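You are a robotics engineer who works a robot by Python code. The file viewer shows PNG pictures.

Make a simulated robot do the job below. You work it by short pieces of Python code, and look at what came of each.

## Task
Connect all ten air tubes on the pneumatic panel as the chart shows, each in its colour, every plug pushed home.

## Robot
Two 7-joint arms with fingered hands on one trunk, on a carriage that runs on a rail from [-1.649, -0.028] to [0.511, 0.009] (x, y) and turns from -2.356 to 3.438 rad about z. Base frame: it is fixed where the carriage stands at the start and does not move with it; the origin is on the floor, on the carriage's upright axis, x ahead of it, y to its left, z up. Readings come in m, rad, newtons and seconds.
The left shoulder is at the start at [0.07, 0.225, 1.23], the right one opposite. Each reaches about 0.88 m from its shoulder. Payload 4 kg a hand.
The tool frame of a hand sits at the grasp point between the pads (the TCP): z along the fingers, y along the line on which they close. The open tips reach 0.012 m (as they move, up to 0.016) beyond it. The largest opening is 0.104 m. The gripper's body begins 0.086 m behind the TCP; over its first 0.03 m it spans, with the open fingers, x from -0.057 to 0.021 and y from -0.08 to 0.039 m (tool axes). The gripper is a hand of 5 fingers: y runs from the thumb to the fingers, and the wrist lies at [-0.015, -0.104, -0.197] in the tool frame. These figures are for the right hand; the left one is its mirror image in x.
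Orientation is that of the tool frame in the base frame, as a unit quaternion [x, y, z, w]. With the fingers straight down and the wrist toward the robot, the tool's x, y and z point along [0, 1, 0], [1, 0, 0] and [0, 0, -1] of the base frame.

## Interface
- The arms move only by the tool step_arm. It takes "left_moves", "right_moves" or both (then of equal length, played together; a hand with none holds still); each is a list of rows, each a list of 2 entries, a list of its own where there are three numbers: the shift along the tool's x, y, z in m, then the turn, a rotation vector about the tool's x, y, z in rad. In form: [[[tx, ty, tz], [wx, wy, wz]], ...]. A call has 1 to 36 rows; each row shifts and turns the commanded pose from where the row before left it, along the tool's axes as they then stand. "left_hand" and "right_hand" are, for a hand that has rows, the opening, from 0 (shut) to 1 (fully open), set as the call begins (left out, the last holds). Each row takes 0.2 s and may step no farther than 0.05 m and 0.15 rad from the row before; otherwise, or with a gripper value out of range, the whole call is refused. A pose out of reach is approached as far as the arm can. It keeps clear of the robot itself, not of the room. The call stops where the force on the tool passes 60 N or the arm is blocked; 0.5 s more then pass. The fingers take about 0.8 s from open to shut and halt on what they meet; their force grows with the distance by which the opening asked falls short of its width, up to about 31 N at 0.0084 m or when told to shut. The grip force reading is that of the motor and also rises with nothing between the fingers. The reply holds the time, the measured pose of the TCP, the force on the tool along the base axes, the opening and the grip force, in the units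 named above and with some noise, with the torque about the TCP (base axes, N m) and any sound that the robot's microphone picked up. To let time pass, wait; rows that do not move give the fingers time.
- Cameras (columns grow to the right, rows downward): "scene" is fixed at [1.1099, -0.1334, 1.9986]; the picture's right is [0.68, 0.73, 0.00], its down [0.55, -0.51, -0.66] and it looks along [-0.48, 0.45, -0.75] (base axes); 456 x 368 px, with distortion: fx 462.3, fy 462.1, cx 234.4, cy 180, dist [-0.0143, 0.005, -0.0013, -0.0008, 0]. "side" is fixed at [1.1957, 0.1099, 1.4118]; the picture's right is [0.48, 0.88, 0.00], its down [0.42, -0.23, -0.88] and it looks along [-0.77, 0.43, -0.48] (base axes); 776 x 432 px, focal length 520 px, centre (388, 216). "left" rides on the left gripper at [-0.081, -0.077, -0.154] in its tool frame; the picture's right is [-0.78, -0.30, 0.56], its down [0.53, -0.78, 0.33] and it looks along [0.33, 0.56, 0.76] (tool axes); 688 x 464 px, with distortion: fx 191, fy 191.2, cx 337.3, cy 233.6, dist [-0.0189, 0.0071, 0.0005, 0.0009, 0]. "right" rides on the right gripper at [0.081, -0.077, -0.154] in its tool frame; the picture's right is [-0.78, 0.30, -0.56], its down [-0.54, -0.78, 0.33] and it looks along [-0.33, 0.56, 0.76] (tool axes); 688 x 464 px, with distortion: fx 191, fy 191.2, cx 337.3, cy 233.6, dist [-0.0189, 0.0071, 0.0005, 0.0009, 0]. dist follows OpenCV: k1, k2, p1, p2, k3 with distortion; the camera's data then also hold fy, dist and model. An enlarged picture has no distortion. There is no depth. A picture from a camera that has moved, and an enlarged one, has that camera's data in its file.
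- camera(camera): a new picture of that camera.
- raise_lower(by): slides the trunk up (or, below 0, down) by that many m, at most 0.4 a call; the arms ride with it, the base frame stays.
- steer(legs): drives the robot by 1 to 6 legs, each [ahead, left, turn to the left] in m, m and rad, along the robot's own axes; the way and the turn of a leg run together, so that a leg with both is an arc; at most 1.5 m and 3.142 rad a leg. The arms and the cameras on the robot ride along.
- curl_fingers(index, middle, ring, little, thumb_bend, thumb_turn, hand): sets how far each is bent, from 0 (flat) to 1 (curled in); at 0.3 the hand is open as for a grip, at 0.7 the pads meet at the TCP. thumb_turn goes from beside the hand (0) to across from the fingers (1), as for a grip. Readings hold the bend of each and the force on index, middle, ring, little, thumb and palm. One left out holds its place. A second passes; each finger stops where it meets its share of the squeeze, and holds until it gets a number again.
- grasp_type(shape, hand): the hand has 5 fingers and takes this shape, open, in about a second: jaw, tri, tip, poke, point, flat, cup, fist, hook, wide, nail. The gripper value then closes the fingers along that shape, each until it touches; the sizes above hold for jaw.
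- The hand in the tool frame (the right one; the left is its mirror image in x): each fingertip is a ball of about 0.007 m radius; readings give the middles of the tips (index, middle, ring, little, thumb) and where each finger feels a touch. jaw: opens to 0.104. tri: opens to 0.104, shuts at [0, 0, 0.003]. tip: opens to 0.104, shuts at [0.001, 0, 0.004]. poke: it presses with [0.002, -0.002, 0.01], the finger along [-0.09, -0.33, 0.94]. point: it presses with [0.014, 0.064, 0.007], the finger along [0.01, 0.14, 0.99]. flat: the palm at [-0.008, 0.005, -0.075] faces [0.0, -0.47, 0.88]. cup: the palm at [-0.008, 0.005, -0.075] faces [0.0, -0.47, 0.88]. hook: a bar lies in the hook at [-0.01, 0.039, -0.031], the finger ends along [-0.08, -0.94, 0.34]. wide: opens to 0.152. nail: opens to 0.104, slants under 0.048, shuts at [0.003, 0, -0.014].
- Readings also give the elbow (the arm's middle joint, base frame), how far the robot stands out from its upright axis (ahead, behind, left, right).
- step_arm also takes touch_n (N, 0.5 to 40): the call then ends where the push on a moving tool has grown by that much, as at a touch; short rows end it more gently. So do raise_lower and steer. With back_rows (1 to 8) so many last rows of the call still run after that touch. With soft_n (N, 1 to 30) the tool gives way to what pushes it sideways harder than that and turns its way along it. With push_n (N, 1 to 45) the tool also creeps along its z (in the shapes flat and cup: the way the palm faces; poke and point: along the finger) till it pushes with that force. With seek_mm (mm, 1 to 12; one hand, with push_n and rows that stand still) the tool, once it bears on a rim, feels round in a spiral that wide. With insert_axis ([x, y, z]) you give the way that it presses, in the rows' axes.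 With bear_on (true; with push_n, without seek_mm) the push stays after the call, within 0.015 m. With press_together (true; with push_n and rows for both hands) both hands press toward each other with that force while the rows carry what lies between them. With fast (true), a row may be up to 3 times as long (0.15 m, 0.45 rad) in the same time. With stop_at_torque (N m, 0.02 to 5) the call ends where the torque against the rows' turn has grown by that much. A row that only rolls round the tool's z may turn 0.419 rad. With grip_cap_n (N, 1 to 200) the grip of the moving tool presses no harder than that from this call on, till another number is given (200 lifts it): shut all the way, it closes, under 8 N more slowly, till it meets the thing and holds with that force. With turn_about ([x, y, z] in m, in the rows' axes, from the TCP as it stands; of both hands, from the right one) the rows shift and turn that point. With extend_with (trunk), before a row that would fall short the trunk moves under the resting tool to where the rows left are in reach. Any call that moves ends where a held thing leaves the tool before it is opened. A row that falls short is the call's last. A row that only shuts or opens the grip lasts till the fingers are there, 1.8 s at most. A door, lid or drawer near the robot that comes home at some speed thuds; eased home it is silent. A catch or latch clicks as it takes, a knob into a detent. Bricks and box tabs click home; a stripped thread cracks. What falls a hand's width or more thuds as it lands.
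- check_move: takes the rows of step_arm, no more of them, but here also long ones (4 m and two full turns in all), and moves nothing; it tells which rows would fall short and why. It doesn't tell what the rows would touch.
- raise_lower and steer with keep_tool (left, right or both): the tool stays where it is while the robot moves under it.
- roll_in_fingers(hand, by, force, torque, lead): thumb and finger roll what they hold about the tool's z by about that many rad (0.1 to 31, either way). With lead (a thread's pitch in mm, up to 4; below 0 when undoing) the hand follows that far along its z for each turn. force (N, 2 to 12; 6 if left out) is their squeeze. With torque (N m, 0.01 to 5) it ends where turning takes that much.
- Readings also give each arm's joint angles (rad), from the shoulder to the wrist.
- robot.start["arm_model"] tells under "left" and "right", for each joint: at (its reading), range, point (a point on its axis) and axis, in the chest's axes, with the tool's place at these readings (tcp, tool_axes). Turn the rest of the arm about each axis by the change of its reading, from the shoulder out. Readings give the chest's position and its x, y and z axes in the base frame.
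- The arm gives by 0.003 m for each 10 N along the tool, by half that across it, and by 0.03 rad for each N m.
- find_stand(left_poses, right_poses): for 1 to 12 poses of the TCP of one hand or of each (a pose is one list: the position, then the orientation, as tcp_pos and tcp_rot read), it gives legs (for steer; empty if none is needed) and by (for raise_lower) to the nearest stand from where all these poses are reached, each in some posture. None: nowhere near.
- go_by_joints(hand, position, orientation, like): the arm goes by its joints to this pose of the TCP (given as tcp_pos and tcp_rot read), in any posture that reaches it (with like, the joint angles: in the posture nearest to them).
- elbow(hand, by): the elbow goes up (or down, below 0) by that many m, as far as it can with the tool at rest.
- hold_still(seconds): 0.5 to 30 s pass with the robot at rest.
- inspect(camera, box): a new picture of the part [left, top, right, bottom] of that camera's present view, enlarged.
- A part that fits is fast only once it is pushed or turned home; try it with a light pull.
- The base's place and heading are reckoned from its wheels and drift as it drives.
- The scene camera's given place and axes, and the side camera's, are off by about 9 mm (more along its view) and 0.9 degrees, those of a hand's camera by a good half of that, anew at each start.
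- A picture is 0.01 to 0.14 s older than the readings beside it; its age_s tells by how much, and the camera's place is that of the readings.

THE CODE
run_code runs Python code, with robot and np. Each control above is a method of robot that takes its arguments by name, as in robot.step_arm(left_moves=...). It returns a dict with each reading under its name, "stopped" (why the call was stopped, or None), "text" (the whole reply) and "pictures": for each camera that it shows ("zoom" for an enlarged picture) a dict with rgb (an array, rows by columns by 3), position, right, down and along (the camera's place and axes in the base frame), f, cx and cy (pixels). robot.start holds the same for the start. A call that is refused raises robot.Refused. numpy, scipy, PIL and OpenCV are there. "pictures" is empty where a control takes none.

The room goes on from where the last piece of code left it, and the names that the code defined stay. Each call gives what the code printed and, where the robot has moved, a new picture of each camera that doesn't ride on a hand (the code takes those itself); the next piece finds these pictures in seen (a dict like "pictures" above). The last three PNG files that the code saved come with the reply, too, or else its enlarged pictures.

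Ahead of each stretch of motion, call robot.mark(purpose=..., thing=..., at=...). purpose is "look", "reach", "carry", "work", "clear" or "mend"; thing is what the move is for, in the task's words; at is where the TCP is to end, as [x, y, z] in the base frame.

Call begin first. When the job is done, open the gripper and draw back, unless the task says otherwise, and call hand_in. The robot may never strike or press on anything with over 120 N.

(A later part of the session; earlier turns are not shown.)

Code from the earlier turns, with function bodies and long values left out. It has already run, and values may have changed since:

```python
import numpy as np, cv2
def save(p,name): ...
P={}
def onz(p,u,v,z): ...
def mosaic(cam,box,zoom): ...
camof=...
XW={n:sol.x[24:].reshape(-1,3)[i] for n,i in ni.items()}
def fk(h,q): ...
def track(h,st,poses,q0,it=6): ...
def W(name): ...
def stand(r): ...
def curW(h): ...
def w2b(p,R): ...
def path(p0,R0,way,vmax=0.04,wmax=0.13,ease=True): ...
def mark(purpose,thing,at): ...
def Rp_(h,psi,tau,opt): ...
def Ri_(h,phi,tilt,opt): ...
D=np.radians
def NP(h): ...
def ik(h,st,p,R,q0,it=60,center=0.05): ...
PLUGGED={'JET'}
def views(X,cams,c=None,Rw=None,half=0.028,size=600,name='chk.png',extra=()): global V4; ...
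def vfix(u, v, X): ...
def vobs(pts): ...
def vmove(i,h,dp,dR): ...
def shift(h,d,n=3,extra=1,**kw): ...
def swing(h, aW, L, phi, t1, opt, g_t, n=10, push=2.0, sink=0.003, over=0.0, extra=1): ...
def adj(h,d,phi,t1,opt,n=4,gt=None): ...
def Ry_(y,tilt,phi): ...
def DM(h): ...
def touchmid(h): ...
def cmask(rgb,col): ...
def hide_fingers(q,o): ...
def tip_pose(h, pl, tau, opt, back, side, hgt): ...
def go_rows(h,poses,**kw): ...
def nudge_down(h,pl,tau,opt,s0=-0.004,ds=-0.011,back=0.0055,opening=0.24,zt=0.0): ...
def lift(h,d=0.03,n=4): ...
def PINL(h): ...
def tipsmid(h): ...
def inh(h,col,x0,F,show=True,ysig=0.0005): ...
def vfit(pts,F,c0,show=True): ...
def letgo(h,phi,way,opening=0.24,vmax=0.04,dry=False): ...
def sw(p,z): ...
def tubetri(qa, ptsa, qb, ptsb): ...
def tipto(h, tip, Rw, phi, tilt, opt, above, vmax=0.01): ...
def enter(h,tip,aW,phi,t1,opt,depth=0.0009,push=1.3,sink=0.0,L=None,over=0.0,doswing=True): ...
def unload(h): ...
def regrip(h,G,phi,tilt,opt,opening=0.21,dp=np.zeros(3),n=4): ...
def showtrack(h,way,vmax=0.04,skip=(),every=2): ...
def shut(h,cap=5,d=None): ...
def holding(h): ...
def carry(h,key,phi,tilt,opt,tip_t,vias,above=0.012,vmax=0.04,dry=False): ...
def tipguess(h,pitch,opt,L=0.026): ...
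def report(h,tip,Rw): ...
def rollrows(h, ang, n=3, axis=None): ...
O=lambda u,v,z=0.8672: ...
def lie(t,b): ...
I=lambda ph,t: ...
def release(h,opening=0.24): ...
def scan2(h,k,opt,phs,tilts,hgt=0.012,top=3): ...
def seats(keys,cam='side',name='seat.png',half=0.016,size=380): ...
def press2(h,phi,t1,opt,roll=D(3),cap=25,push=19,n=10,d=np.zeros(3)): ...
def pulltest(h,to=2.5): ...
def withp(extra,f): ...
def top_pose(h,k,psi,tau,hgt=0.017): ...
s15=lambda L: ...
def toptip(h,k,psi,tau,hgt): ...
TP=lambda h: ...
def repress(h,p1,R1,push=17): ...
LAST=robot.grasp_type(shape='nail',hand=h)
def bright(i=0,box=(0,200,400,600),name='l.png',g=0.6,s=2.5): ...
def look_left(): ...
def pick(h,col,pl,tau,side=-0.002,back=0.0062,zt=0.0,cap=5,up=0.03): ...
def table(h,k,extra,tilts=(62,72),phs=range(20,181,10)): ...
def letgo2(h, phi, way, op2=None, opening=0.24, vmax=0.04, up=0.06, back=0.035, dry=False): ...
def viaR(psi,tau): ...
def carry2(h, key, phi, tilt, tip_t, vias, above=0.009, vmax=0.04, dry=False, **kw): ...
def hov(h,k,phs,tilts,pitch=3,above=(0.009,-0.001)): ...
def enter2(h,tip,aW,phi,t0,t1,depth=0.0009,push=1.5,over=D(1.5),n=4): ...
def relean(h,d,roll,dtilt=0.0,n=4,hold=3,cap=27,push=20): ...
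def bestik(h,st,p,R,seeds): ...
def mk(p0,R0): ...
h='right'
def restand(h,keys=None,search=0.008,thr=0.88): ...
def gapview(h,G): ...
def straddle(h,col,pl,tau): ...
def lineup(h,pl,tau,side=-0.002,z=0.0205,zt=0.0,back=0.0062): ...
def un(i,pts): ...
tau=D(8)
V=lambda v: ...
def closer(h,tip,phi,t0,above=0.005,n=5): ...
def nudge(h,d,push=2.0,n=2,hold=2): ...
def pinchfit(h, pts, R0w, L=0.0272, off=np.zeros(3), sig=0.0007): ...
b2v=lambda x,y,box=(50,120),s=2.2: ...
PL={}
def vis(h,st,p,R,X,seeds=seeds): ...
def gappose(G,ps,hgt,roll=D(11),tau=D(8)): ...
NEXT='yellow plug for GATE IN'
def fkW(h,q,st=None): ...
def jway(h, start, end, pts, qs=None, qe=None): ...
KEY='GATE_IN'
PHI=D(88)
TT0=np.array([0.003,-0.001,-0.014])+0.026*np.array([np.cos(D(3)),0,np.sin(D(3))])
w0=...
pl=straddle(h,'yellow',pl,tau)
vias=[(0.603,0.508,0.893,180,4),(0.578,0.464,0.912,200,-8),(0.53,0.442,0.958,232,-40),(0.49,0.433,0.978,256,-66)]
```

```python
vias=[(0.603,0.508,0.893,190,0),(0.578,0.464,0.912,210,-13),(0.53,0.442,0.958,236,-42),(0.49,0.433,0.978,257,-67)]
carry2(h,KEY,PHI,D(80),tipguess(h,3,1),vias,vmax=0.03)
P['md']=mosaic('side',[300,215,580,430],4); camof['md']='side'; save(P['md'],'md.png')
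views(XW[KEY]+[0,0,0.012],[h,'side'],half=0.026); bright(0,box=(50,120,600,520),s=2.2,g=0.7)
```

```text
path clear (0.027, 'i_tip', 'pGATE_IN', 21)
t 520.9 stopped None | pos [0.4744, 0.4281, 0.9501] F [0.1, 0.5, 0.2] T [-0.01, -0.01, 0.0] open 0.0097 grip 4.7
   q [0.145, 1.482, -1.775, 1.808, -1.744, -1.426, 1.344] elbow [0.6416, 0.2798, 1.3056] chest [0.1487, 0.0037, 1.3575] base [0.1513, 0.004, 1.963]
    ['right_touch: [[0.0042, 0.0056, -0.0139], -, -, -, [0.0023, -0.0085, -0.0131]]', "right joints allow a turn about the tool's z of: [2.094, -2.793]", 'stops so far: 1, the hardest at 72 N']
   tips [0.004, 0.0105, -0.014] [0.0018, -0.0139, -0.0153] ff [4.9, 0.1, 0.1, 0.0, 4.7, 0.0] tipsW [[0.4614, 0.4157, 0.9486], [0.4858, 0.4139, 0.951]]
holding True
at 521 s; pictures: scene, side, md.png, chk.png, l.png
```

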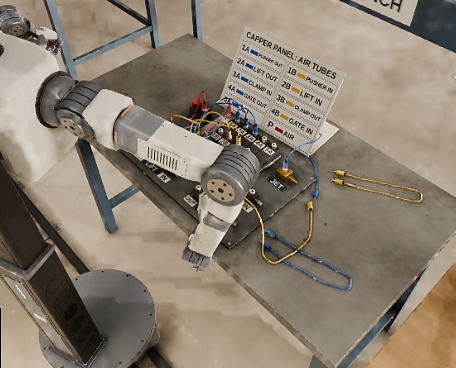

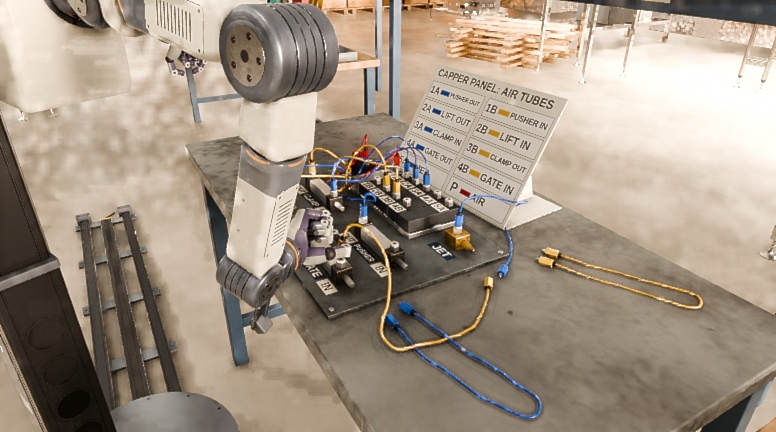

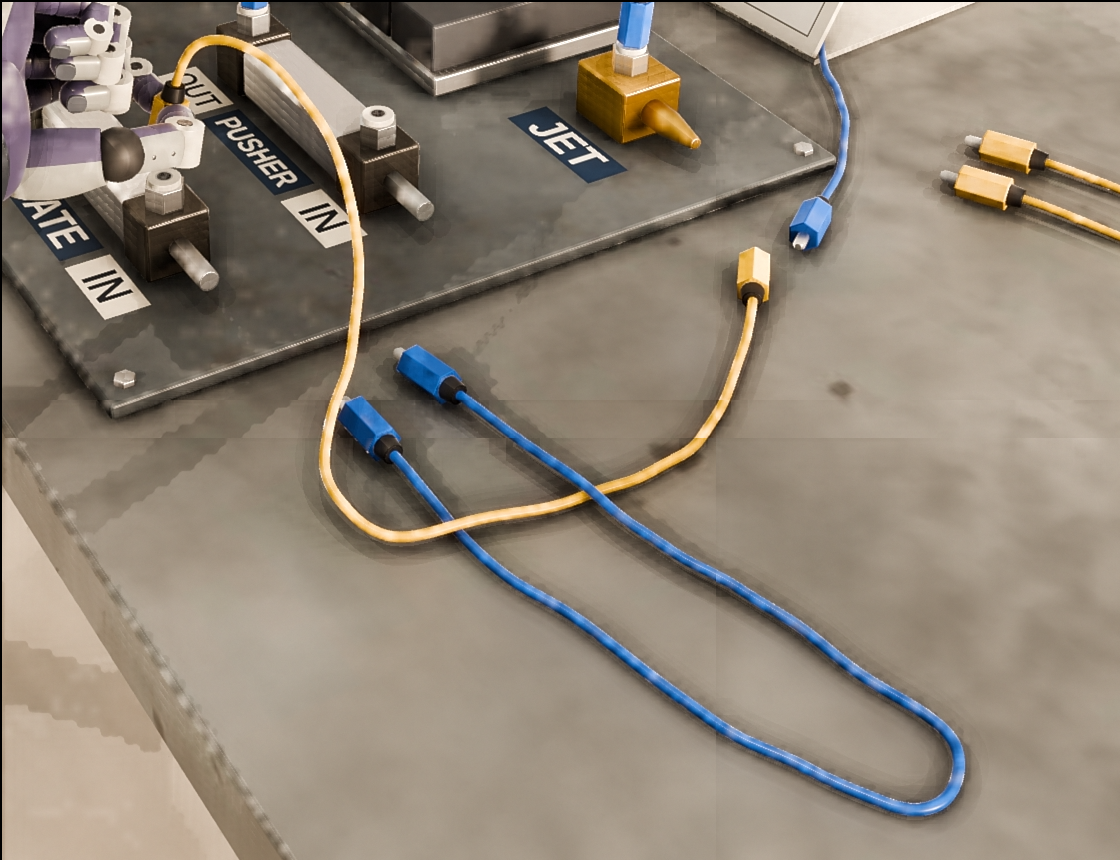

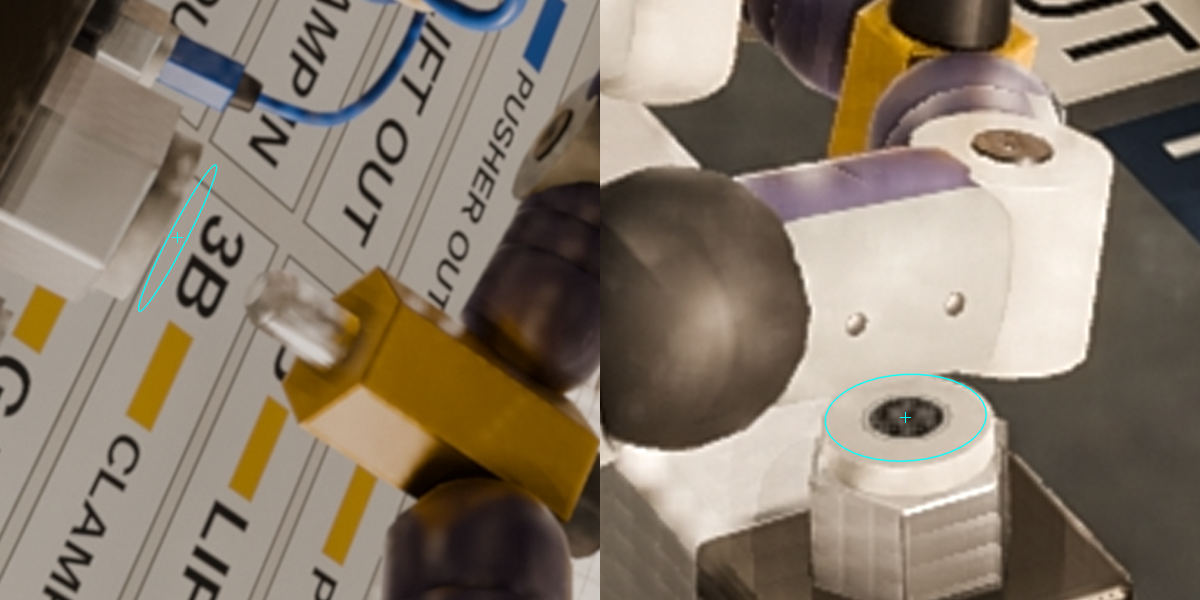

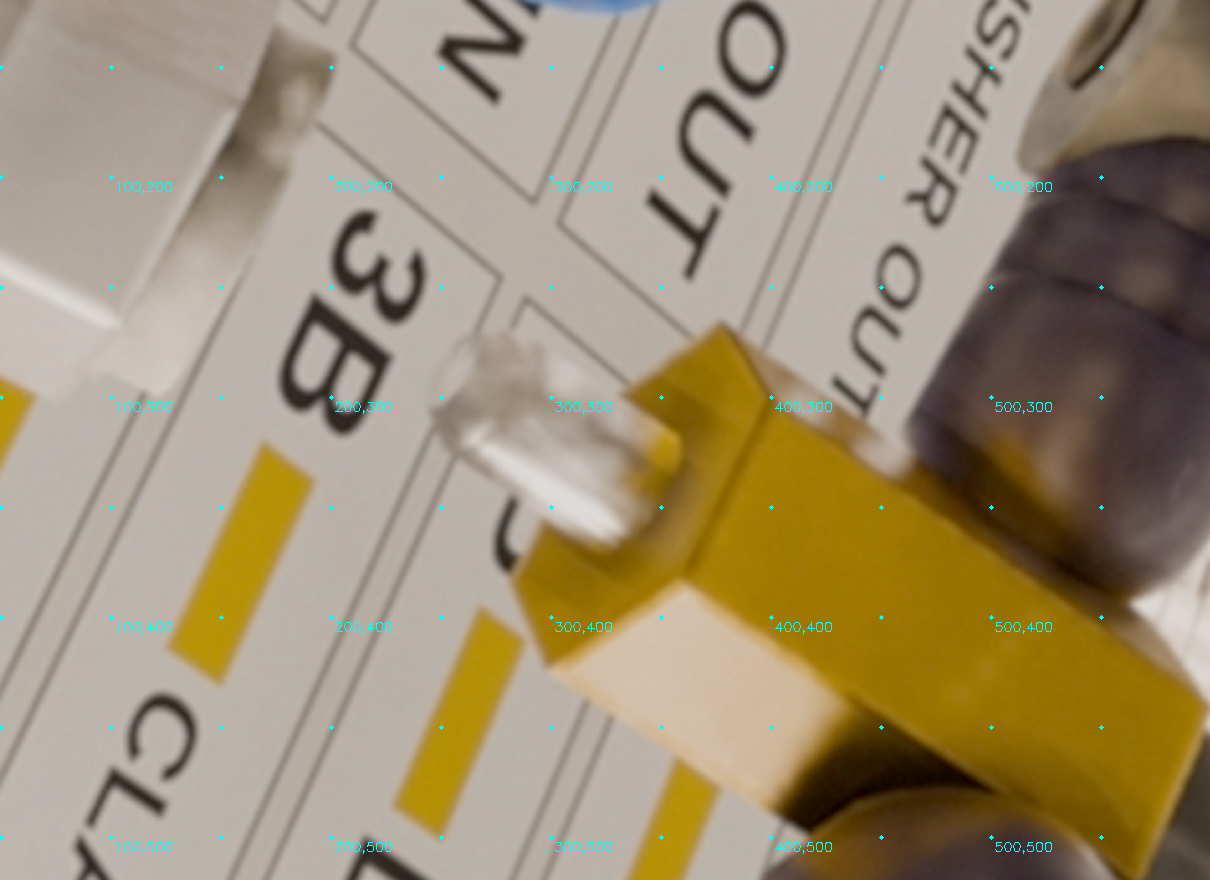

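```python
vfix(*b2v(250,225),XW[KEY]); vfix(906,417,XW[KEY])
pts=[('front',)+b2v(*w) for w in [(722,324),(772,400),(687,580),(552,665),(515,578),(627,395)]]+[('rear',)+b2v(*w) for w in [(1208,710),(1137,880)]]+[('tip',)+b2v(440,378),('rear',857,15),('rear',1036,35)]
p,R=curW(h); c0=p+R@tipguess(h,3,1,0.005)
cW,Rw,tip=vfit(pts,R@Rp_(h,0,D(3),1).T,c0); report(h,tip,Rw)
```

```text
res [[0.2, -0.6], [0.1, -0.1], [-0.3, 0.3], [-0.5, 0.4], [-0.4, -0.0], [-1.3, 0.2], [0.4, -0.2], [0.0, 0.4], [0.5, -0.4], [-0.4, -0.4], [0.2, -0.0]]
tip-port [ 3.6 -4.7  8.7] a [-0.005 -0.253 -0.968] lean 14.6
L 0.0277 pinch off axis [-0.0019  0.001  -0.0002] a_t [ 0.997 -0.004 -0.082] pitch -4.7 corner in tool [ 0.02 -0.97  0.23]
at 521 s; pictures: chk.png
```

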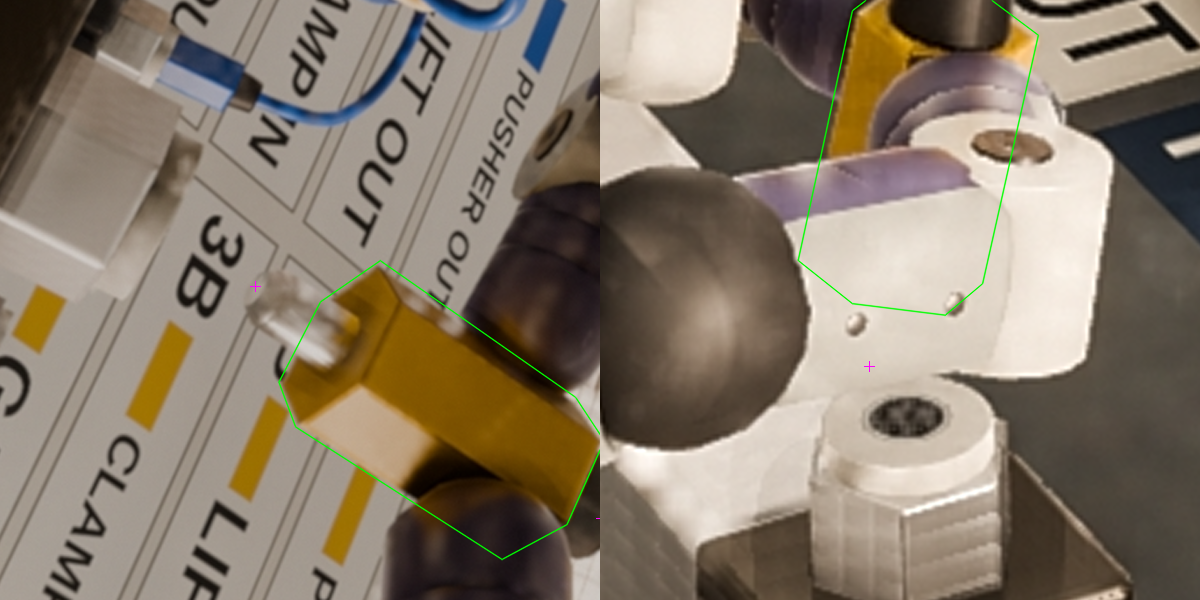

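```python
withp([],lambda:scan2(h,KEY,1,[88],[86,89,92]))
enter2(h,tip,Rw[:,0],PHI,D(89),D(89),depth=0.0014,push=1.5,over=D(0.5))
views(XW[KEY]+[0,0,0.012],[h,'side'],half=0.026)
```

```text
GATE_IN 88 86 [(18.0, 'i_dip', 'GATE'), (26.0, 'cam', 'table'), (42.4, 't_meta', 'panel')]
GATE_IN 88 89 [(17.6, 'i_dip', 'GATE'), (22.0, 'cam', 'table'), (39.1, 't_meta', 'panel')]
GATE_IN 88 92 [(17.2, 'i_pip', 'GATE'), (17.7, 'cam', 'table'), (35.8, 't_meta', 'panel')]
clear (0.0163, 'cam', 'table')
t 522.1 stopped None | pos [0.4711, 0.4272, 0.9421] F [0.9, 0.2, 1.5] T [-0.03, 0.01, 0.01] open 0.0097 grip 4.5
   q [0.117, 1.367, -1.768, 1.693, -1.758, -1.573, 1.25] elbow [0.6321, 0.2821, 1.27] chest [0.1485, 0.0035, 1.3575] base [0.1513, 0.004, 1.963]
    ['right_touch: [[0.0027, 0.0064, -0.0143], -, -, -, [0.0022, -0.0081, -0.0125]]', "right joints allow a turn about the tool's z of: [1.92, -2.618]", 'stops so far: 1, the hardest at 72 N']
clear (0.0186, 'cam', 'table')
t 523.1 stopped None | pos [0.4691, 0.4244, 0.943] F [-0.1, -0.5, 0.3] T [-0.02, -0.03, 0.0] open 0.0097 grip 4.6
   q [0.113, 1.37, -1.77, 1.691, -1.766, -1.576, 1.253] elbow [0.6351, 0.2812, 1.2725] chest [0.1484, 0.0036, 1.3575] base [0.1513, 0.004, 1.963]
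    ['right_touch: [[0.0042, 0.0062, -0.0143], -, -, -, [0.0022, -0.0069, -0.0127]]', "right joints allow a turn about the tool's z of: [1.92, -3.84]", 'stops so far: 1, the hardest at 72 N']
   tips [0.004, 0.0105, -0.014] [0.0018, -0.0139, -0.0153] ff [5.0, 0.1, 0.1, 0.0, 4.4, 0.1] tipsW [[0.4562, 0.4123, 0.9393], [0.4805, 0.4103, 0.9415]]
pinch rel port [-0.0034 -0.0002  0.026 ]
at 523 s; pictures: scene, side, chk.png
```

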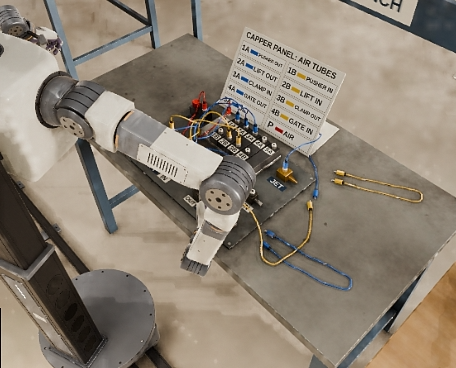

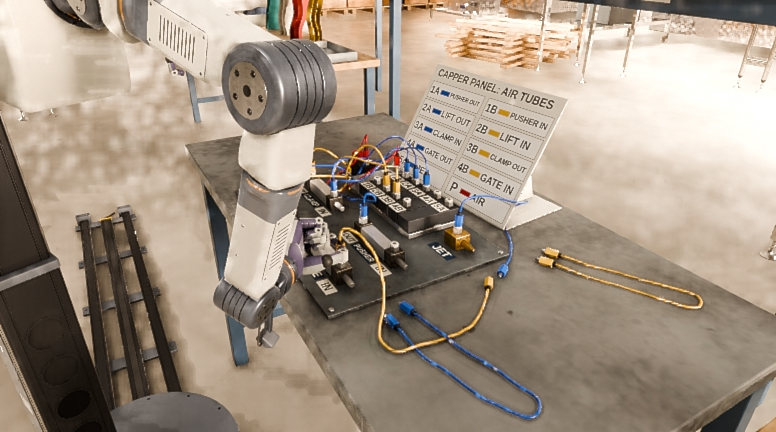

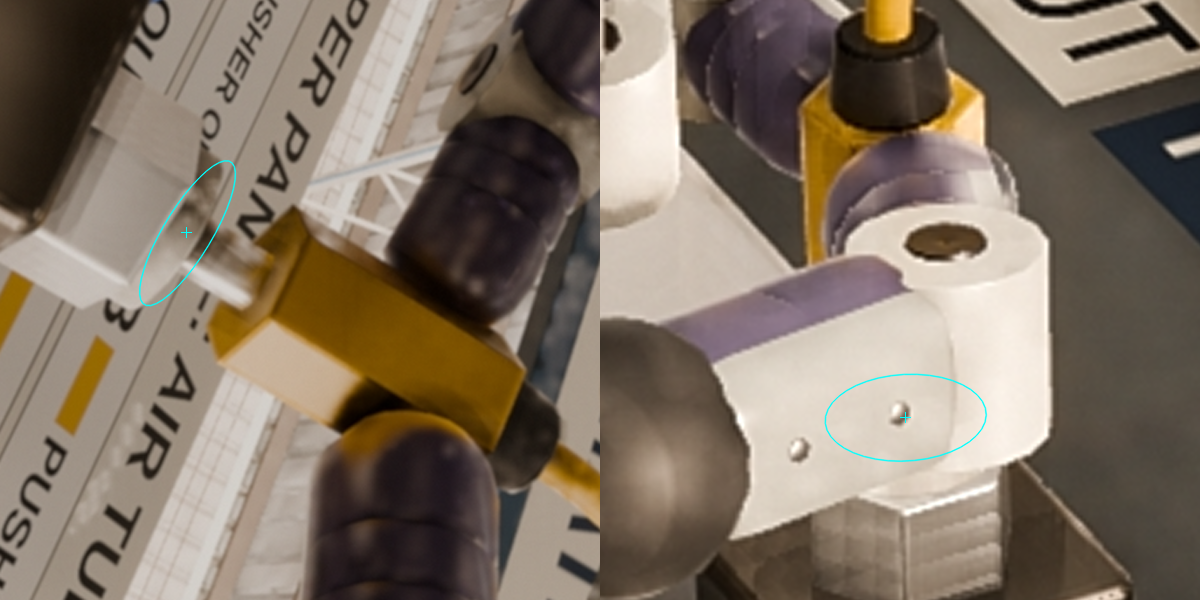

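```python
snap=press2(h,PHI,D(88),1,roll=D(5),d=np.array([0.0008,0.0006,0])); print(snap)
views(XW[KEY]+[0,0,0.012],[h,'side'],half=0.026)
```

```text
clear at home (0.0208, 'cam', 'table')
t 525.4 stopped None | pos [0.4713, 0.426, 0.9315] F [-2.8, 0.0, 15.9] T [-0.22, 0.04, 0.01] open 0.0073 grip 25.3
   q [0.105, 1.318, -1.763, 1.613, -1.77, -1.621, 1.353] elbow [0.6281, 0.2839, 1.2519] chest [0.1457, 0.0009, 1.357] base [0.1513, 0.004, 1.963]
    ['right_touch: [[0.0016, 0.0062, -0.0132], -, -, -, [-0.0002, -0.007, -0.0149]]', "right joints allow a turn about the tool's z of: [1.745, -2.793]", 'heard: snap', 'stops so far: 1, the hardest at 72 N']
   tips [0.0033, 0.0112, -0.0129] [-0.0007, -0.0125, -0.0161] ff [21.5, 0.0, 0.0, 0.0, 20.4, 0.0] tipsW [[0.4575, 0.4151, 0.9295], [0.4813, 0.4111, 0.9317]]
moved [  2.2   1.6 -11.5]
True
at 525 s; pictures: scene, side, chk.png
```

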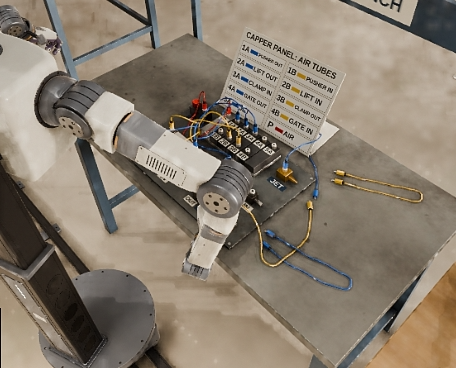

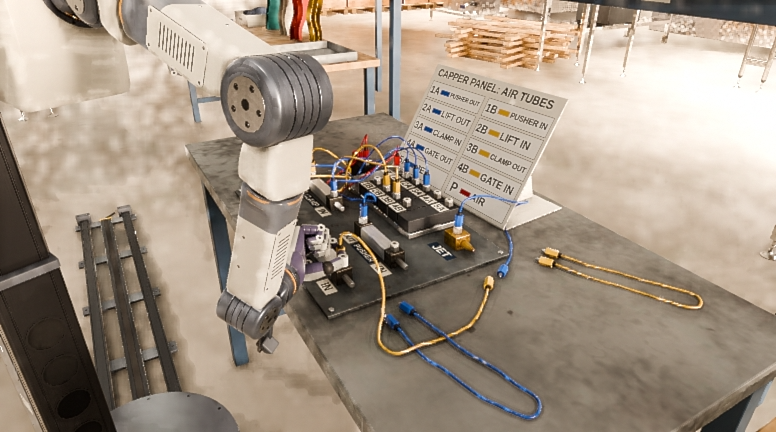

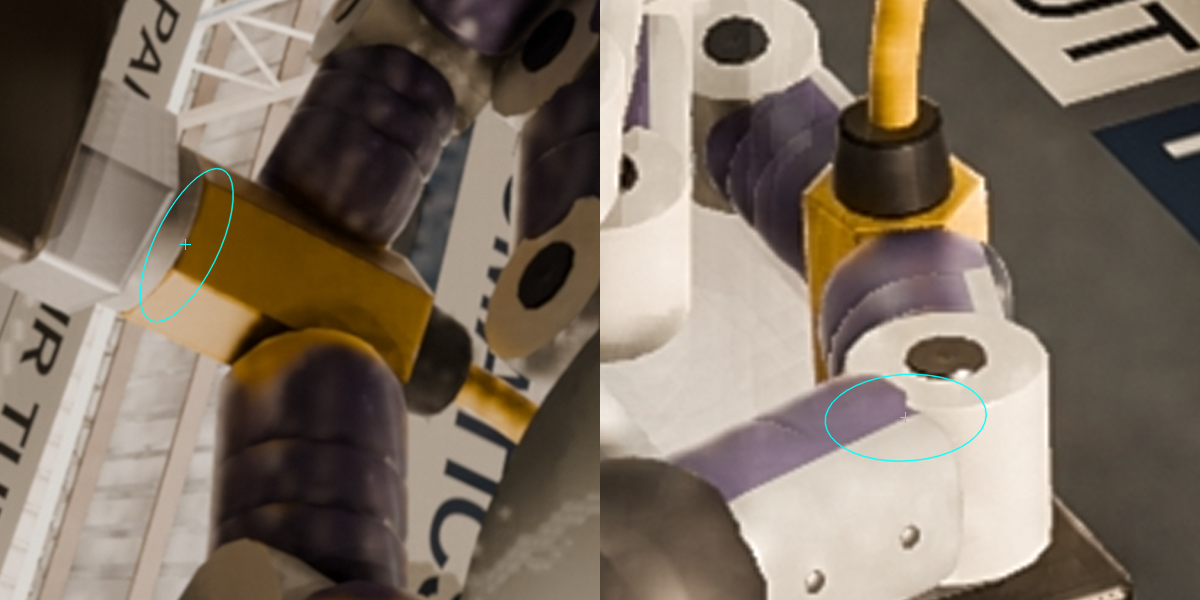

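```python
print(pulltest(h,2.0)); PLUGGED.add(KEY)
P['md']=mosaic('side',[330,215,560,430],5); camof['md']='side'; save(P['md'],'md.png')
P['ms']=mosaic('scene',[240,180,365,300],8); camof['ms']='scene'; save(P['ms'],'ms.png')
```

```text
t 526.4 stopped None | pos [0.4711, 0.4254, 0.933] F [-2.8, 1.5, -0.8] T [-0.02, 0.01, -0.05] open 0.007 grip 24.6
   q [0.101, 1.33, -1.763, 1.632, -1.772, -1.616, 1.342] elbow [0.6293, 0.2791, 1.2546] chest [0.1473, 0.0029, 1.3577] base [0.1513, 0.004, 1.963]
    ['right_touch: [[0.0031, 0.0061, -0.013], -, -, -, [0.0018, -0.0076, -0.0143]]', "right joints allow a turn about the tool's z of: [1.745, -2.793]", 'stops so far: 1, the hardest at 72 N']
moved [-0.2 -0.6  1.5]
t 527.1 stopped None | pos [0.473, 0.4247, 0.9343] F [-1.4, 2.0, -1.3] T [0.01, -0.06, 0.01] open 0.0073 grip 24.4
   q [0.101, 1.332, -1.763, 1.635, -1.772, -1.616, 1.34] elbow [0.6285, 0.28, 1.2577] chest [0.1475, 0.0028, 1.3578] base [0.1513, 0.004, 1.963]
    ['right_touch: [[0.0031, 0.0057, -0.0132], -, -, -, [0.0035, -0.0079, -0.014]]', "right joints allow a turn about the tool's z of: [1.745, -2.793]", 'stops so far: 1, the hardest at 72 N']
moved [ 1.9 -0.7  1.3]
t 527.8 stopped None | pos [0.4721, 0.4246, 0.9337] F [-0.8, 0.5, -2.3] T [0.06, -0.07, -0.04] open 0.0072 grip 24.8
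   q [0.101, 1.335, -1.763, 1.637, -1.772, -1.616, 1.34] elbow [0.6311, 0.2829, 1.2571] chest [0.1476, 0.003, 1.3578] base [0.1513, 0.004, 1.963]
    ['right_touch: [[0.0034, 0.0059, -0.0131], -, -, -, [0.0027, -0.0076, -0.0142]]', "right joints allow a turn about the tool's z of: [1.745, -2.793]", 'stops so far: 1, the hardest at 72 N']
moved [-0.9 -0.1 -0.6]
True
at 528 s; pictures: scene, side, md.png, ms.png
```

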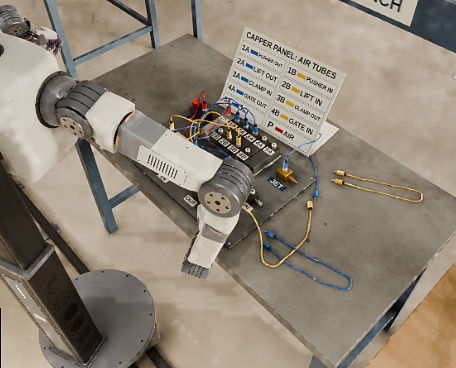

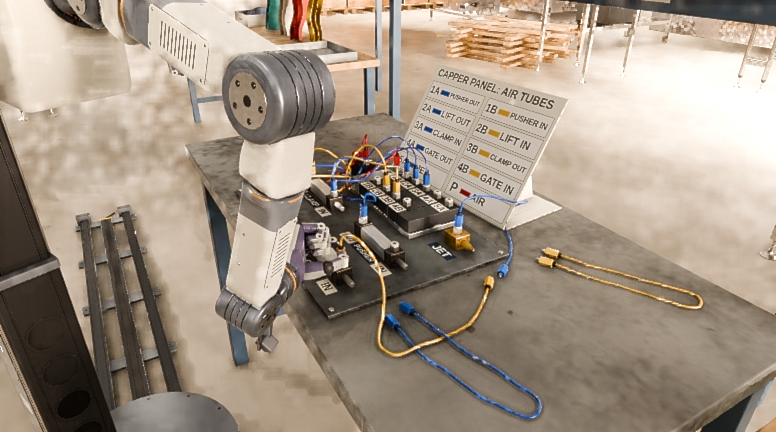

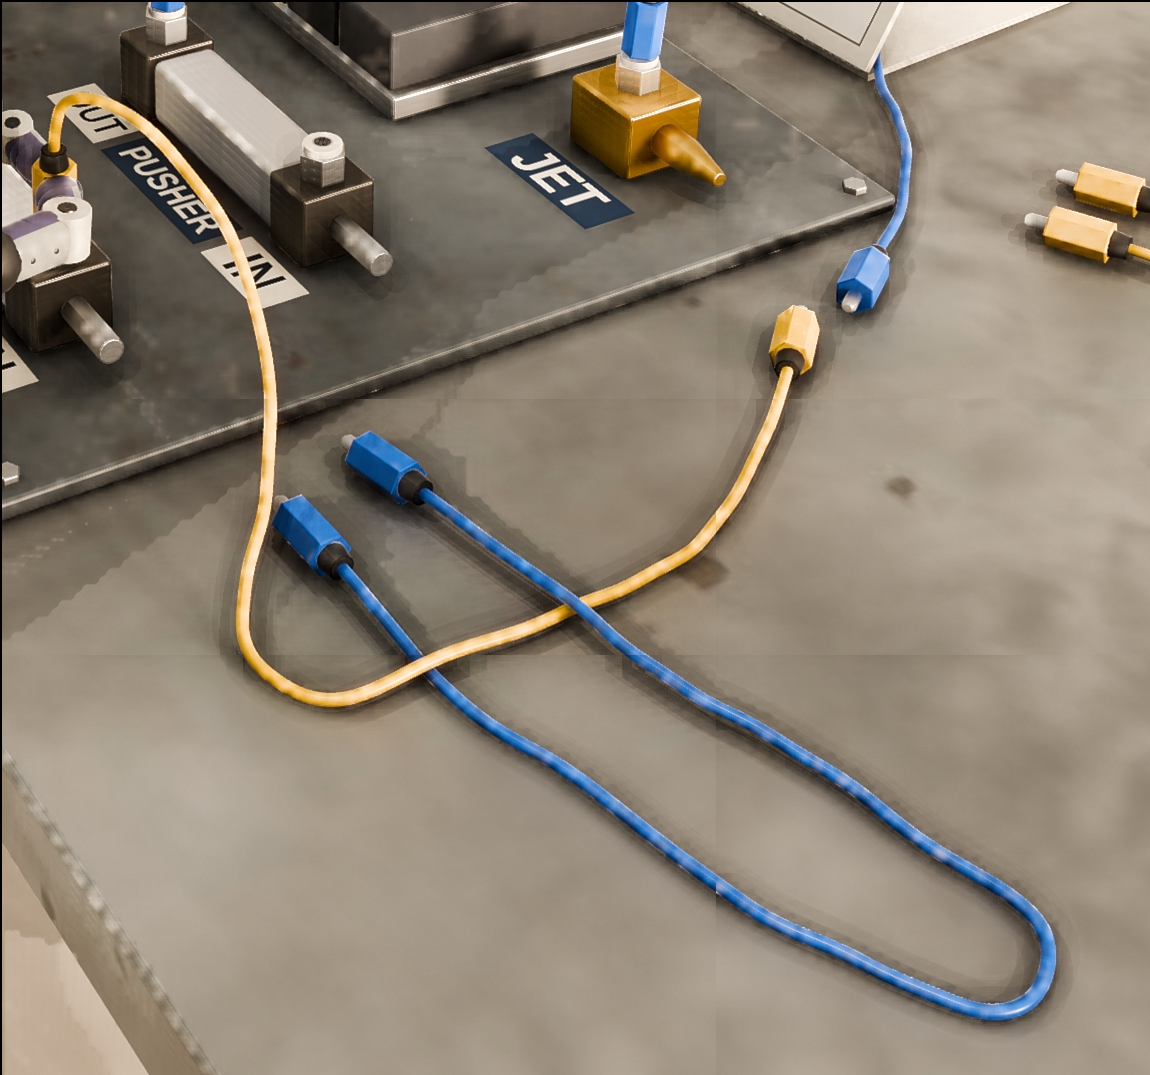

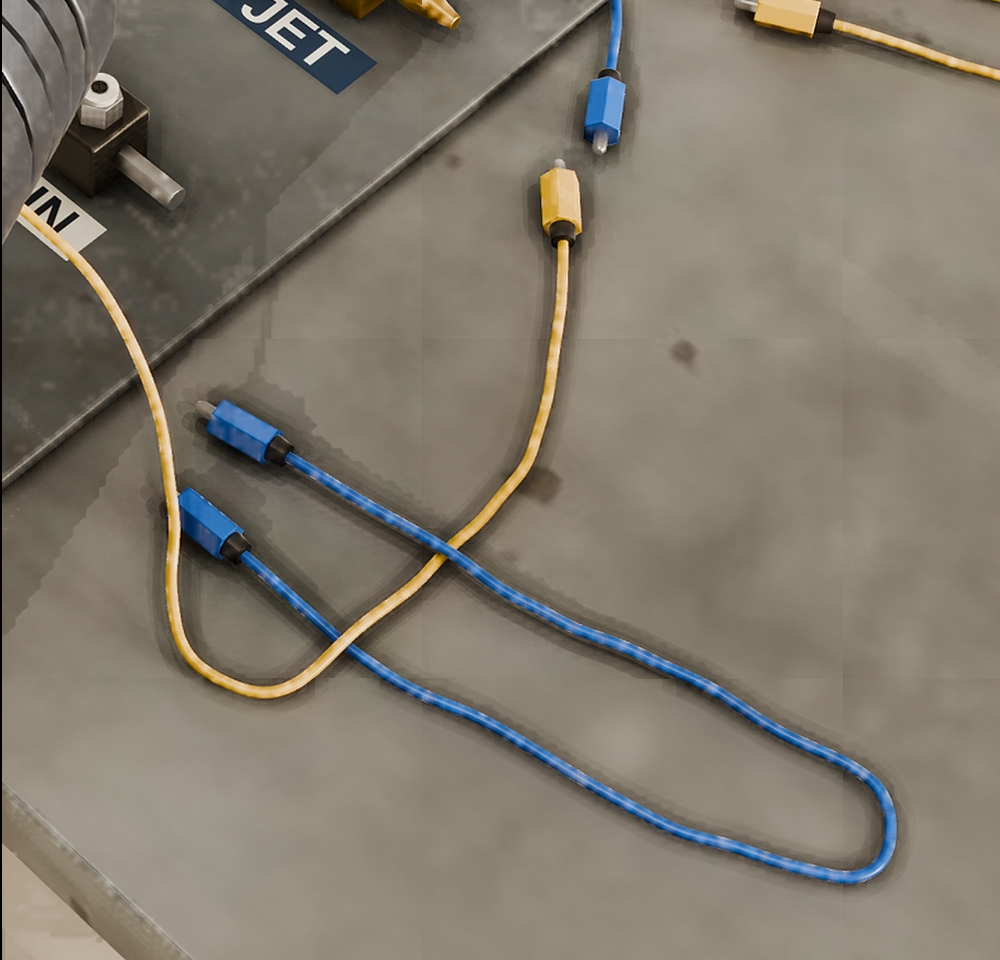

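```python
q=W('ms'); q2=W('md')
PL['bA2']=np.r_[lie(onz(q,196,405,0.8672),onz(q,289,457,0.8672)),0,0]; PL['bA1']=np.r_[lie(onz(q2,278,497,0.8672),onz(q2,342,570,0.8672)),0,0]; PL['yA2']=np.r_[lie(onz(q,558,158,0.8672),onz(q,564,240,0.8672)),0,0]; PL['bB2']=np.r_[lie(onz(q,599,152,0.8672),onz(q,611,70,0.8672)),0,0]
for k in ('bA2','bA1','yA2','bB2'): print(k,PL[k][:3].round(4),np.degrees(PL[k][3]).round(1))
Y=tubetri(q2,[(90,100),(160,140),(220,225),(255,310),(270,400),(262,520),(243,620),(300,695)],q,[(22,212),(80,262),(125,330),(155,400),(172,480),(172,560),(178,640),(220,680),(270,693)]); print(Y.round(3))
pl=PL['bA2']; a=np.array([np.cos(pl[3]),np.sin(pl[3]),0]); R=Rp_(h,pl[3],tau,1); yv=R[:,1]
TH=np.array([0.0,-0.037,-0.0074]); G=np.r_[(pl[:3]-0.024*a-0.0135*yv)[:2],0.86]
tp=lambda hgt,s=0:(G+[0,0,hgt]+s*yv-R@TH,R)
NEXT='blue plug for GATE OUT'
way=[V((0.50,0.41,1.02,252,-66)),V((0.555,0.455,1.01,228,-36)),V((0.60,0.50,0.955,205,-4)),tp(0.05),tp(0.03)]
letgo2(h,PHI,way,dry=True)
```

```text
bA2 [0.5981 0.4751 0.8672] -167.4
bA1 [0.6153 0.4364 0.8672] -179.5
yA2 [0.6048 0.6436 0.8672] 134.7
bB2 [0.5863 0.6908 0.8672] -55.3
[[0.691 0.331 1.097 0.   ]
 [0.634 0.376 1.043 0.   ]
 [0.567 0.429 0.961 0.   ]
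 [0.456 0.501 0.837 0.   ]
 [0.596 0.432 0.909 0.   ]
 [0.619 0.417 0.883 0.   ]
 [0.684 0.375 0.91  0.   ]
 [0.669 0.403 0.857 0.   ]]
path clear (0.0298, 't_tip', 'table', 19)
20 rows; check: every row is in reach
right fingertips at the last pose, as now bent (base frame): [[0.614, 0.511, 0.898], [0.634, 0.502, 0.939], [0.652, 0.505, 0.944], [0.665, 0.507, 0.947], [0.62, 0.49, 0.899]]
0 [0.47  0.414 0.944] (0.0334, 'cam', 'table') [ 0.02  1.35 -1.7   1.68 -1.8  -1.63  1.31] 0.0 0.38 [0.63 0.28 1.27]
2 [0.47  0.392 1.   ] (0.0936, 't_ip', 'GATE') [-0.09  1.55 -1.65  2.   -1.73 -1.61  1.33] 0.0 0.4 [0.65 0.28 1.33]
4 [0.495 0.407 1.019] (0.1158, 'i_dip', 'GATE') [-0.09  1.76 -1.61  2.19 -1.52 -1.42  1.39] 0.0 0.32 [0.64 0.28 1.4 ]
6 [0.517 0.423 1.019] (0.119, 'i_dip', 'GATE') [-0.05  1.88 -1.56  2.25 -1.34 -1.23  1.58] 0.0 0.27 [0.63 0.28 1.44]
8 [0.539 0.44  1.015] (0.1217, 'i_dip', 'GATE') [ 0.01  1.98 -1.5   2.25 -1.18 -1.    1.79] 0.0 0.27 [0.63 0.27 1.47]
10 [0.558 0.458 1.009] (0.124, 'i_dip', 'pPUSHER_IN') [ 0.08  2.04 -1.42  2.19 -1.06 -0.71  2.  ] 0.0 0.32 [0.62 0.26 1.49]
12 [0.576 0.478 0.994] (0.1175, 'i_dip', 'pPUSHER_IN') [ 0.22  2.01 -1.43  2.05 -1.13 -0.45  2.33] 0.0 0.47 [0.63 0.25 1.48]
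14 [0.592 0.495 0.971] (0.1065, 'i_dip', 'PUSHER') [ 0.4   1.92 -1.5   1.86 -1.53 -0.22  2.93] 0.0 0.07 [0.65 0.24 1.45]
16 [0.607 0.502 0.94 ] (0.0865, 't_tip', 'table') [ 1.57  1.97 -2.28  1.67 -1.06  0.27  2.38] 0.0 0.29 [0.67 0.16 1.35]
18 [0.615 0.503 0.895] (0.0423, 't_tip', 'table') [ 1.74  1.88 -2.56  1.49 -0.43  0.25  1.95] 0.0 0.0 [0.67 0.19 1.33]
19 [0.615 0.503 0.883] (0.0298, 't_tip', 'table') [ 1.56  1.76 -2.56  1.46  0.32  0.25  1.32] 0.0 0.0 [0.66 0.23 1.34]
at 528 s; pictures: scene, side
```

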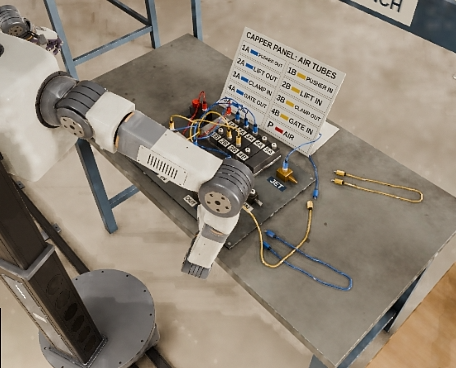

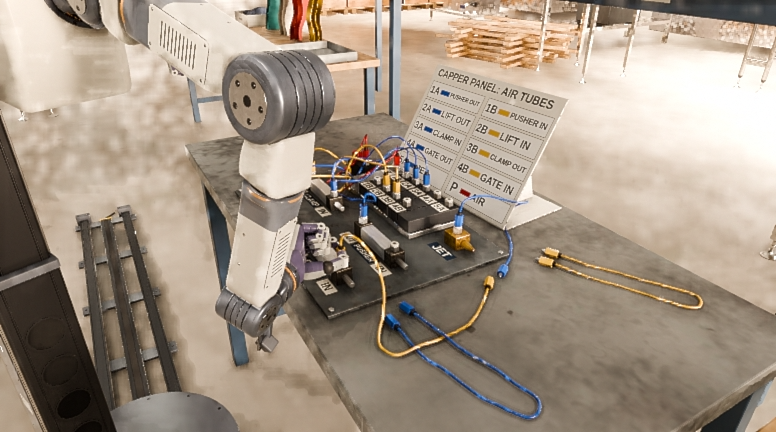

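```python
def selfmo(h,st,p,R,q,ze):
    q=np.array(q,float); pb,Rb=w2b(p,R)
    for _ in range(200):
        q,e,m,pts=ik(h,st,pb,Rb,q,it=4,center=0)
        if abs(pts[3][2]-ze)<0.004: break
        pc,Rc,pt,ax=fk(h,q); J=np.vstack([np.cross(ax,pc-pt).T,ax.T]); n=np.linalg.svd(J)[2][-1]
        dz=(fk(h,q+1e-4*n)[2][3][2]-pt[3][2])/1e-4; q=q+0.03*n*np.sign(dz*(ze-pts[3][2]))
    return q,e,m,pts
def simtrack(h,q,start,way,every=3,st=None,vmax=0.04):
    st=st or stand(LAST); ps,_=path(*start,way,vmax); tr=track(h,st,[w2b(*x) for x in ps],q)
    for i,((p,R),(q,e,m,pts)) in enumerate(zip(ps,tr)):
        if i%every==0 or i==len(ps)-1: print('  ',i,p.round(3),q.round(2),round(e,3),round(m,2),pts[3].round(2))
    return q
st=stand(LAST); p0,R0=curW(h)
qa=simtrack(h,LAST[h+'_joint angles'],(p0,R0),[(p0+[0,-0.035,0.06],R0),way[0]],every=9)
Rg=Ri_(h,D(88),D(80),1); pg=XW['GATE_OUT']+[0,0,0.009]-Rg@TT0; Rg2=Ri_(h,D(88),D(89),1); pg2=XW['GATE_OUT']+[0,0,-0.012]-Rg2@TT0
for ze in (1.30,1.22):
    qb,e,m,pts=selfmo(h,st,*way[0],qa,ze); print(ze,qb.round(2),round(m,2),pts[3].round(2))
    qc=simtrack(h,qb,way[0],way[1:]+[tip_pose(h,pl,tau,1,0.006,0.02,0.007)])
    qd=simtrack(h,qc,tip_pose(h,pl,tau,1,0.006,0.02,0.007),[V((0.59,0.49,0.93,200,0)),V((0.52,0.46,1.01,225,-30)),V((0.42,0.44,1.02,250,-60)),(pg+[0,0,0.03],Rg),(pg2,Rg2)],every=5)
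```

```text
0 [0.47  0.416 0.949] [ 0.03  1.37 -1.7   1.69 -1.8  -1.62  1.31] 0.0 0.39 [0.63 0.28 1.27]
   7 [0.5  0.41 1.02] [-0.1   1.79 -1.59  2.21 -1.47 -1.38  1.4 ] 0.0 0.3 [0.64 0.28 1.41]
1.3 [-1.17  1.94 -0.73  2.21 -1.32 -1.72  1.46] 0.0 [0.59 0.37 1.39]
   0 [0.504 0.413 1.02 ] [-0.87  1.88 -0.95  2.22 -1.35 -1.57  1.49] 0.0 0.28 [0.61 0.35 1.41]
   3 [0.533 0.436 1.016] [-0.38  1.98 -1.25  2.25 -1.18 -1.21  1.8 ] 0.0 0.26 [0.61 0.32 1.47]
   6 [0.561 0.461 1.007] [-0.11  2.06 -1.29  2.17 -1.07 -0.76  2.12] 0.0 0.34 [0.61 0.29 1.5 ]
   9 [0.585 0.489 0.981] [ 0.16  1.97 -1.36  1.94 -1.3  -0.36  2.66] 0.0 0.34 [0.63 0.26 1.47]
   12 [0.608 0.502 0.939] [ 1.57  1.97 -2.28  1.66 -1.05  0.27  2.37] 0.0 0.28 [0.67 0.16 1.35]
   15 [0.607 0.5   0.861] [ 1.31  1.63 -2.49  1.44  0.97  0.33  0.8 ] 0.0 0.07 [0.65 0.27 1.34]
   16 [0.599 0.496 0.852] [ 1.16  1.59 -2.39  1.45  1.13  0.35  0.66] 0.0 0.17 [0.64 0.28 1.34]
   0 [0.598 0.495 0.87 ] [ 1.07  1.66 -2.23  1.51  1.05  0.28  0.67] 0.0 0.33 [0.65 0.26 1.35]
   5 [0.556 0.473 0.989] [ 1.29  2.08 -2.06  2.07  0.55 -0.2   0.44] 0.0 0.44 [0.67 0.13 1.39]
   10 [0.475 0.45  1.017] [ 1.62  2.28 -2.42  2.37 -0.35 -0.36  0.47] 0.0 0.14 [0.66 0.06 1.33]
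   15 [0.369 0.433 1.006] [ 0.9   1.53 -2.37  2.3  -1.38 -1.25  1.  ] 0.0 0.2 [0.64 0.29 1.33]
   19 [0.345 0.424 0.931] [ 0.29  1.19 -1.87  1.85 -1.64 -1.48  0.94] 0.0 0.53 [0.6  0.3  1.22]
1.22 [-1.17  1.94 -0.73  2.21 -1.32 -1.72  1.46] 0.0 [0.59 0.37 1.39]
   0 [0.504 0.413 1.02 ] [-0.87  1.88 -0.95  2.22 -1.35 -1.57  1.49] 0.0 0.28 [0.61 0.35 1.41]
   3 [0.533 0.436 1.016] [-0.38  1.98 -1.25  2.25 -1.18 -1.21  1.8 ] 0.0 0.26 [0.61 0.32 1.47]
   6 [0.561 0.461 1.007] [-0.11  2.06 -1.29  2.17 -1.07 -0.76  2.12] 0.0 0.34 [0.61 0.29 1.5 ]
   9 [0.585 0.489 0.981] [ 0.16  1.97 -1.36  1.94 -1.3  -0.36  2.66] 0.0 0.34 [0.63 0.26 1.47]
   12 [0.608 0.502 0.939] [ 1.57  1.97 -2.28  1.66 -1.05  0.27  2.37] 0.0 0.28 [0.67 0.16 1.35]
   15 [0.607 0.5   0.861] [ 1.31  1.63 -2.49  1.44  0.97  0.33  0.8 ] 0.0 0.07 [0.65 0.27 1.34]
   16 [0.599 0.496 0.852] [ 1.16  1.59 -2.39  1.45  1.13  0.35  0.66] 0.0 0.17 [0.64 0.28 1.34]
   0 [0.598 0.495 0.87 ] [ 1.07  1.66 -2.23  1.51  1.05  0.28  0.67] 0.0 0.33 [0.65 0.26 1.35]
   5 [0.556 0.473 0.989] [ 1.29  2.08 -2.06  2.07  0.55 -0.2   0.44] 0.0 0.44 [0.67 0.13 1.39]
   10 [0.475 0.45  1.017] [ 1.62  2.28 -2.42  2.37 -0.35 -0.36  0.47] 0.0 0.14 [0.66 0.06 1.33]
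   15 [0.369 0.433 1.006] [ 0.9   1.53 -2.37  2.3  -1.38 -1.25  1.  ] 0.0 0.2 [0.64 0.29 1.33]
   19 [0.345 0.424 0.931] [ 0.29  1.19 -1.87  1.85 -1.64 -1.48  0.94] 0.0 0.53 [0.6  0.3  1.22]
at 528 s; pictures: none, as the robot has not moved
```

```python
p0,R0=curW(h); s0=(p0+[0,-0.035,0.06],R0)
way=jway(h,s0,tp(0.06),[(0.505,0.415,1.02),(0.54,0.445,1.02),(0.575,0.475,0.995),(0.60,0.495,0.955)],qe=[0.3,1.7,-1.5,1.5,1.0,0.3,0.8])+[tp(0.03)]
letgo2(h,PHI,way,dry=True)
```

```text
q0 [-0.08  1.48 -1.65  1.86 -1.84 -1.66  1.25] q1 [ 0.14  1.74 -1.37  1.54  1.03  0.38  0.83] 0.0 0.82
[0.505 0.415 1.02 ] psi 300.0 a_z -63.0 y_z -22.0
[0.54  0.445 1.02 ] psi 274.0 a_z -41.0 y_z -37.0
[0.575 0.475 0.995] psi 242.0 a_z -25.0 y_z -39.0
[0.6   0.495 0.955] psi 213.0 a_z -9.0 y_z -25.0
path clear (0.0298, 't_tip', 'table', 27)
28 rows; check: every row is in reach
right fingertips at the last pose, as now bent (base frame): [[0.614, 0.511, 0.897], [0.634, 0.502, 0.939], [0.652, 0.505, 0.944], [0.664, 0.507, 0.947], [0.62, 0.49, 0.899]]
0 [0.47  0.414 0.944] (0.0333, 'cam', 'table') [ 0.02  1.35 -1.7   1.68 -1.8  -1.63  1.31] 0.0 0.38 [0.63 0.28 1.27]
2 [0.469 0.392 0.998] (0.092, 't_ip', 'GATE') [-0.09  1.53 -1.65  1.98 -1.73 -1.61  1.3 ] 0.0 0.4 [0.65 0.28 1.33]
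4 [0.482 0.399 1.013] (0.1044, 'i_dip', 'GATE') [-0.11  1.66 -1.61  2.18 -1.52 -1.48  1.12] 0.0 0.34 [0.64 0.28 1.37]
6 [0.501 0.412 1.02 ] (0.1066, 'i_dip', 'GATE') [-0.07  1.76 -1.56  2.3  -1.25 -1.36  0.93] 0.0 0.21 [0.64 0.28 1.4 ]
8 [0.516 0.424 1.02 ] (0.1056, 'i_pip', 'GATE') [-0.    1.83 -1.48  2.4  -0.88 -1.23  0.8 ] 0.0 0.11 [0.64 0.28 1.42]
10 [0.531 0.437 1.02 ] (0.1055, 'i_pip', 'GATE') [ 0.08  1.87 -1.32  2.44 -0.41 -1.11  0.63] 0.0 0.07 [0.64 0.28 1.44]
12 [0.547 0.451 1.018] (0.1083, 'i_pip', 'GATE') [ 0.13  1.89 -1.16  2.39  0.07 -1.02  0.47] 0.0 0.13 [0.64 0.27 1.45]
14 [0.564 0.465 1.006] (0.0957, 'i_pip', 'pPUSHER_IN') [ 0.16  1.87 -1.04  2.25  0.47 -0.91  0.35] 0.0 0.27 [0.64 0.27 1.44]
16 [0.578 0.478 0.992] (0.0878, 'i_pip', 'pPUSHER_IN') [ 0.17  1.84 -0.98  2.08  0.82 -0.82  0.22] 0.0 0.44 [0.64 0.28 1.43]
18 [0.59  0.488 0.974] (0.0893, 'i_pip', 'pPUSHER_IN') [ 0.19  1.84 -1.02  1.93  1.08 -0.63  0.15] 0.0 0.59 [0.64 0.27 1.43]
20 [0.6   0.495 0.956] (0.088, 'i_dip', 'PUSHER') [ 0.2   1.82 -1.07  1.77  1.45 -0.47 -0.03] 0.0 0.74 [0.64 0.28 1.42]
22 [0.608 0.499 0.943] (0.085, 'i_dip', 'panel') [ 0.33  1.81 -1.3   1.69  1.92 -0.24 -0.37] 0.0 0.75 [0.65 0.26 1.42]
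24 [0.614 0.502 0.928] (0.0747, 'i_tip', 'table') [ 1.05  1.81 -1.97  1.6   2.56 -0.21 -0.99] 0.0 0.3 [0.66 0.22 1.38]
26 [0.615 0.503 0.896] (0.0435, 't_tip', 'table') [ 1.74  1.89 -2.56  1.5   2.67 -0.26 -1.16] 0.0 0.01 [0.67 0.19 1.33]
27 [0.615 0.503 0.883] (0.0298, 't_tip', 'table') [ 1.69  1.84 -2.57  1.49  2.86 -0.22 -1.31] 0.009 0.0 [0.67 0.2  1.33]
at 528 s; pictures: scene, side
```

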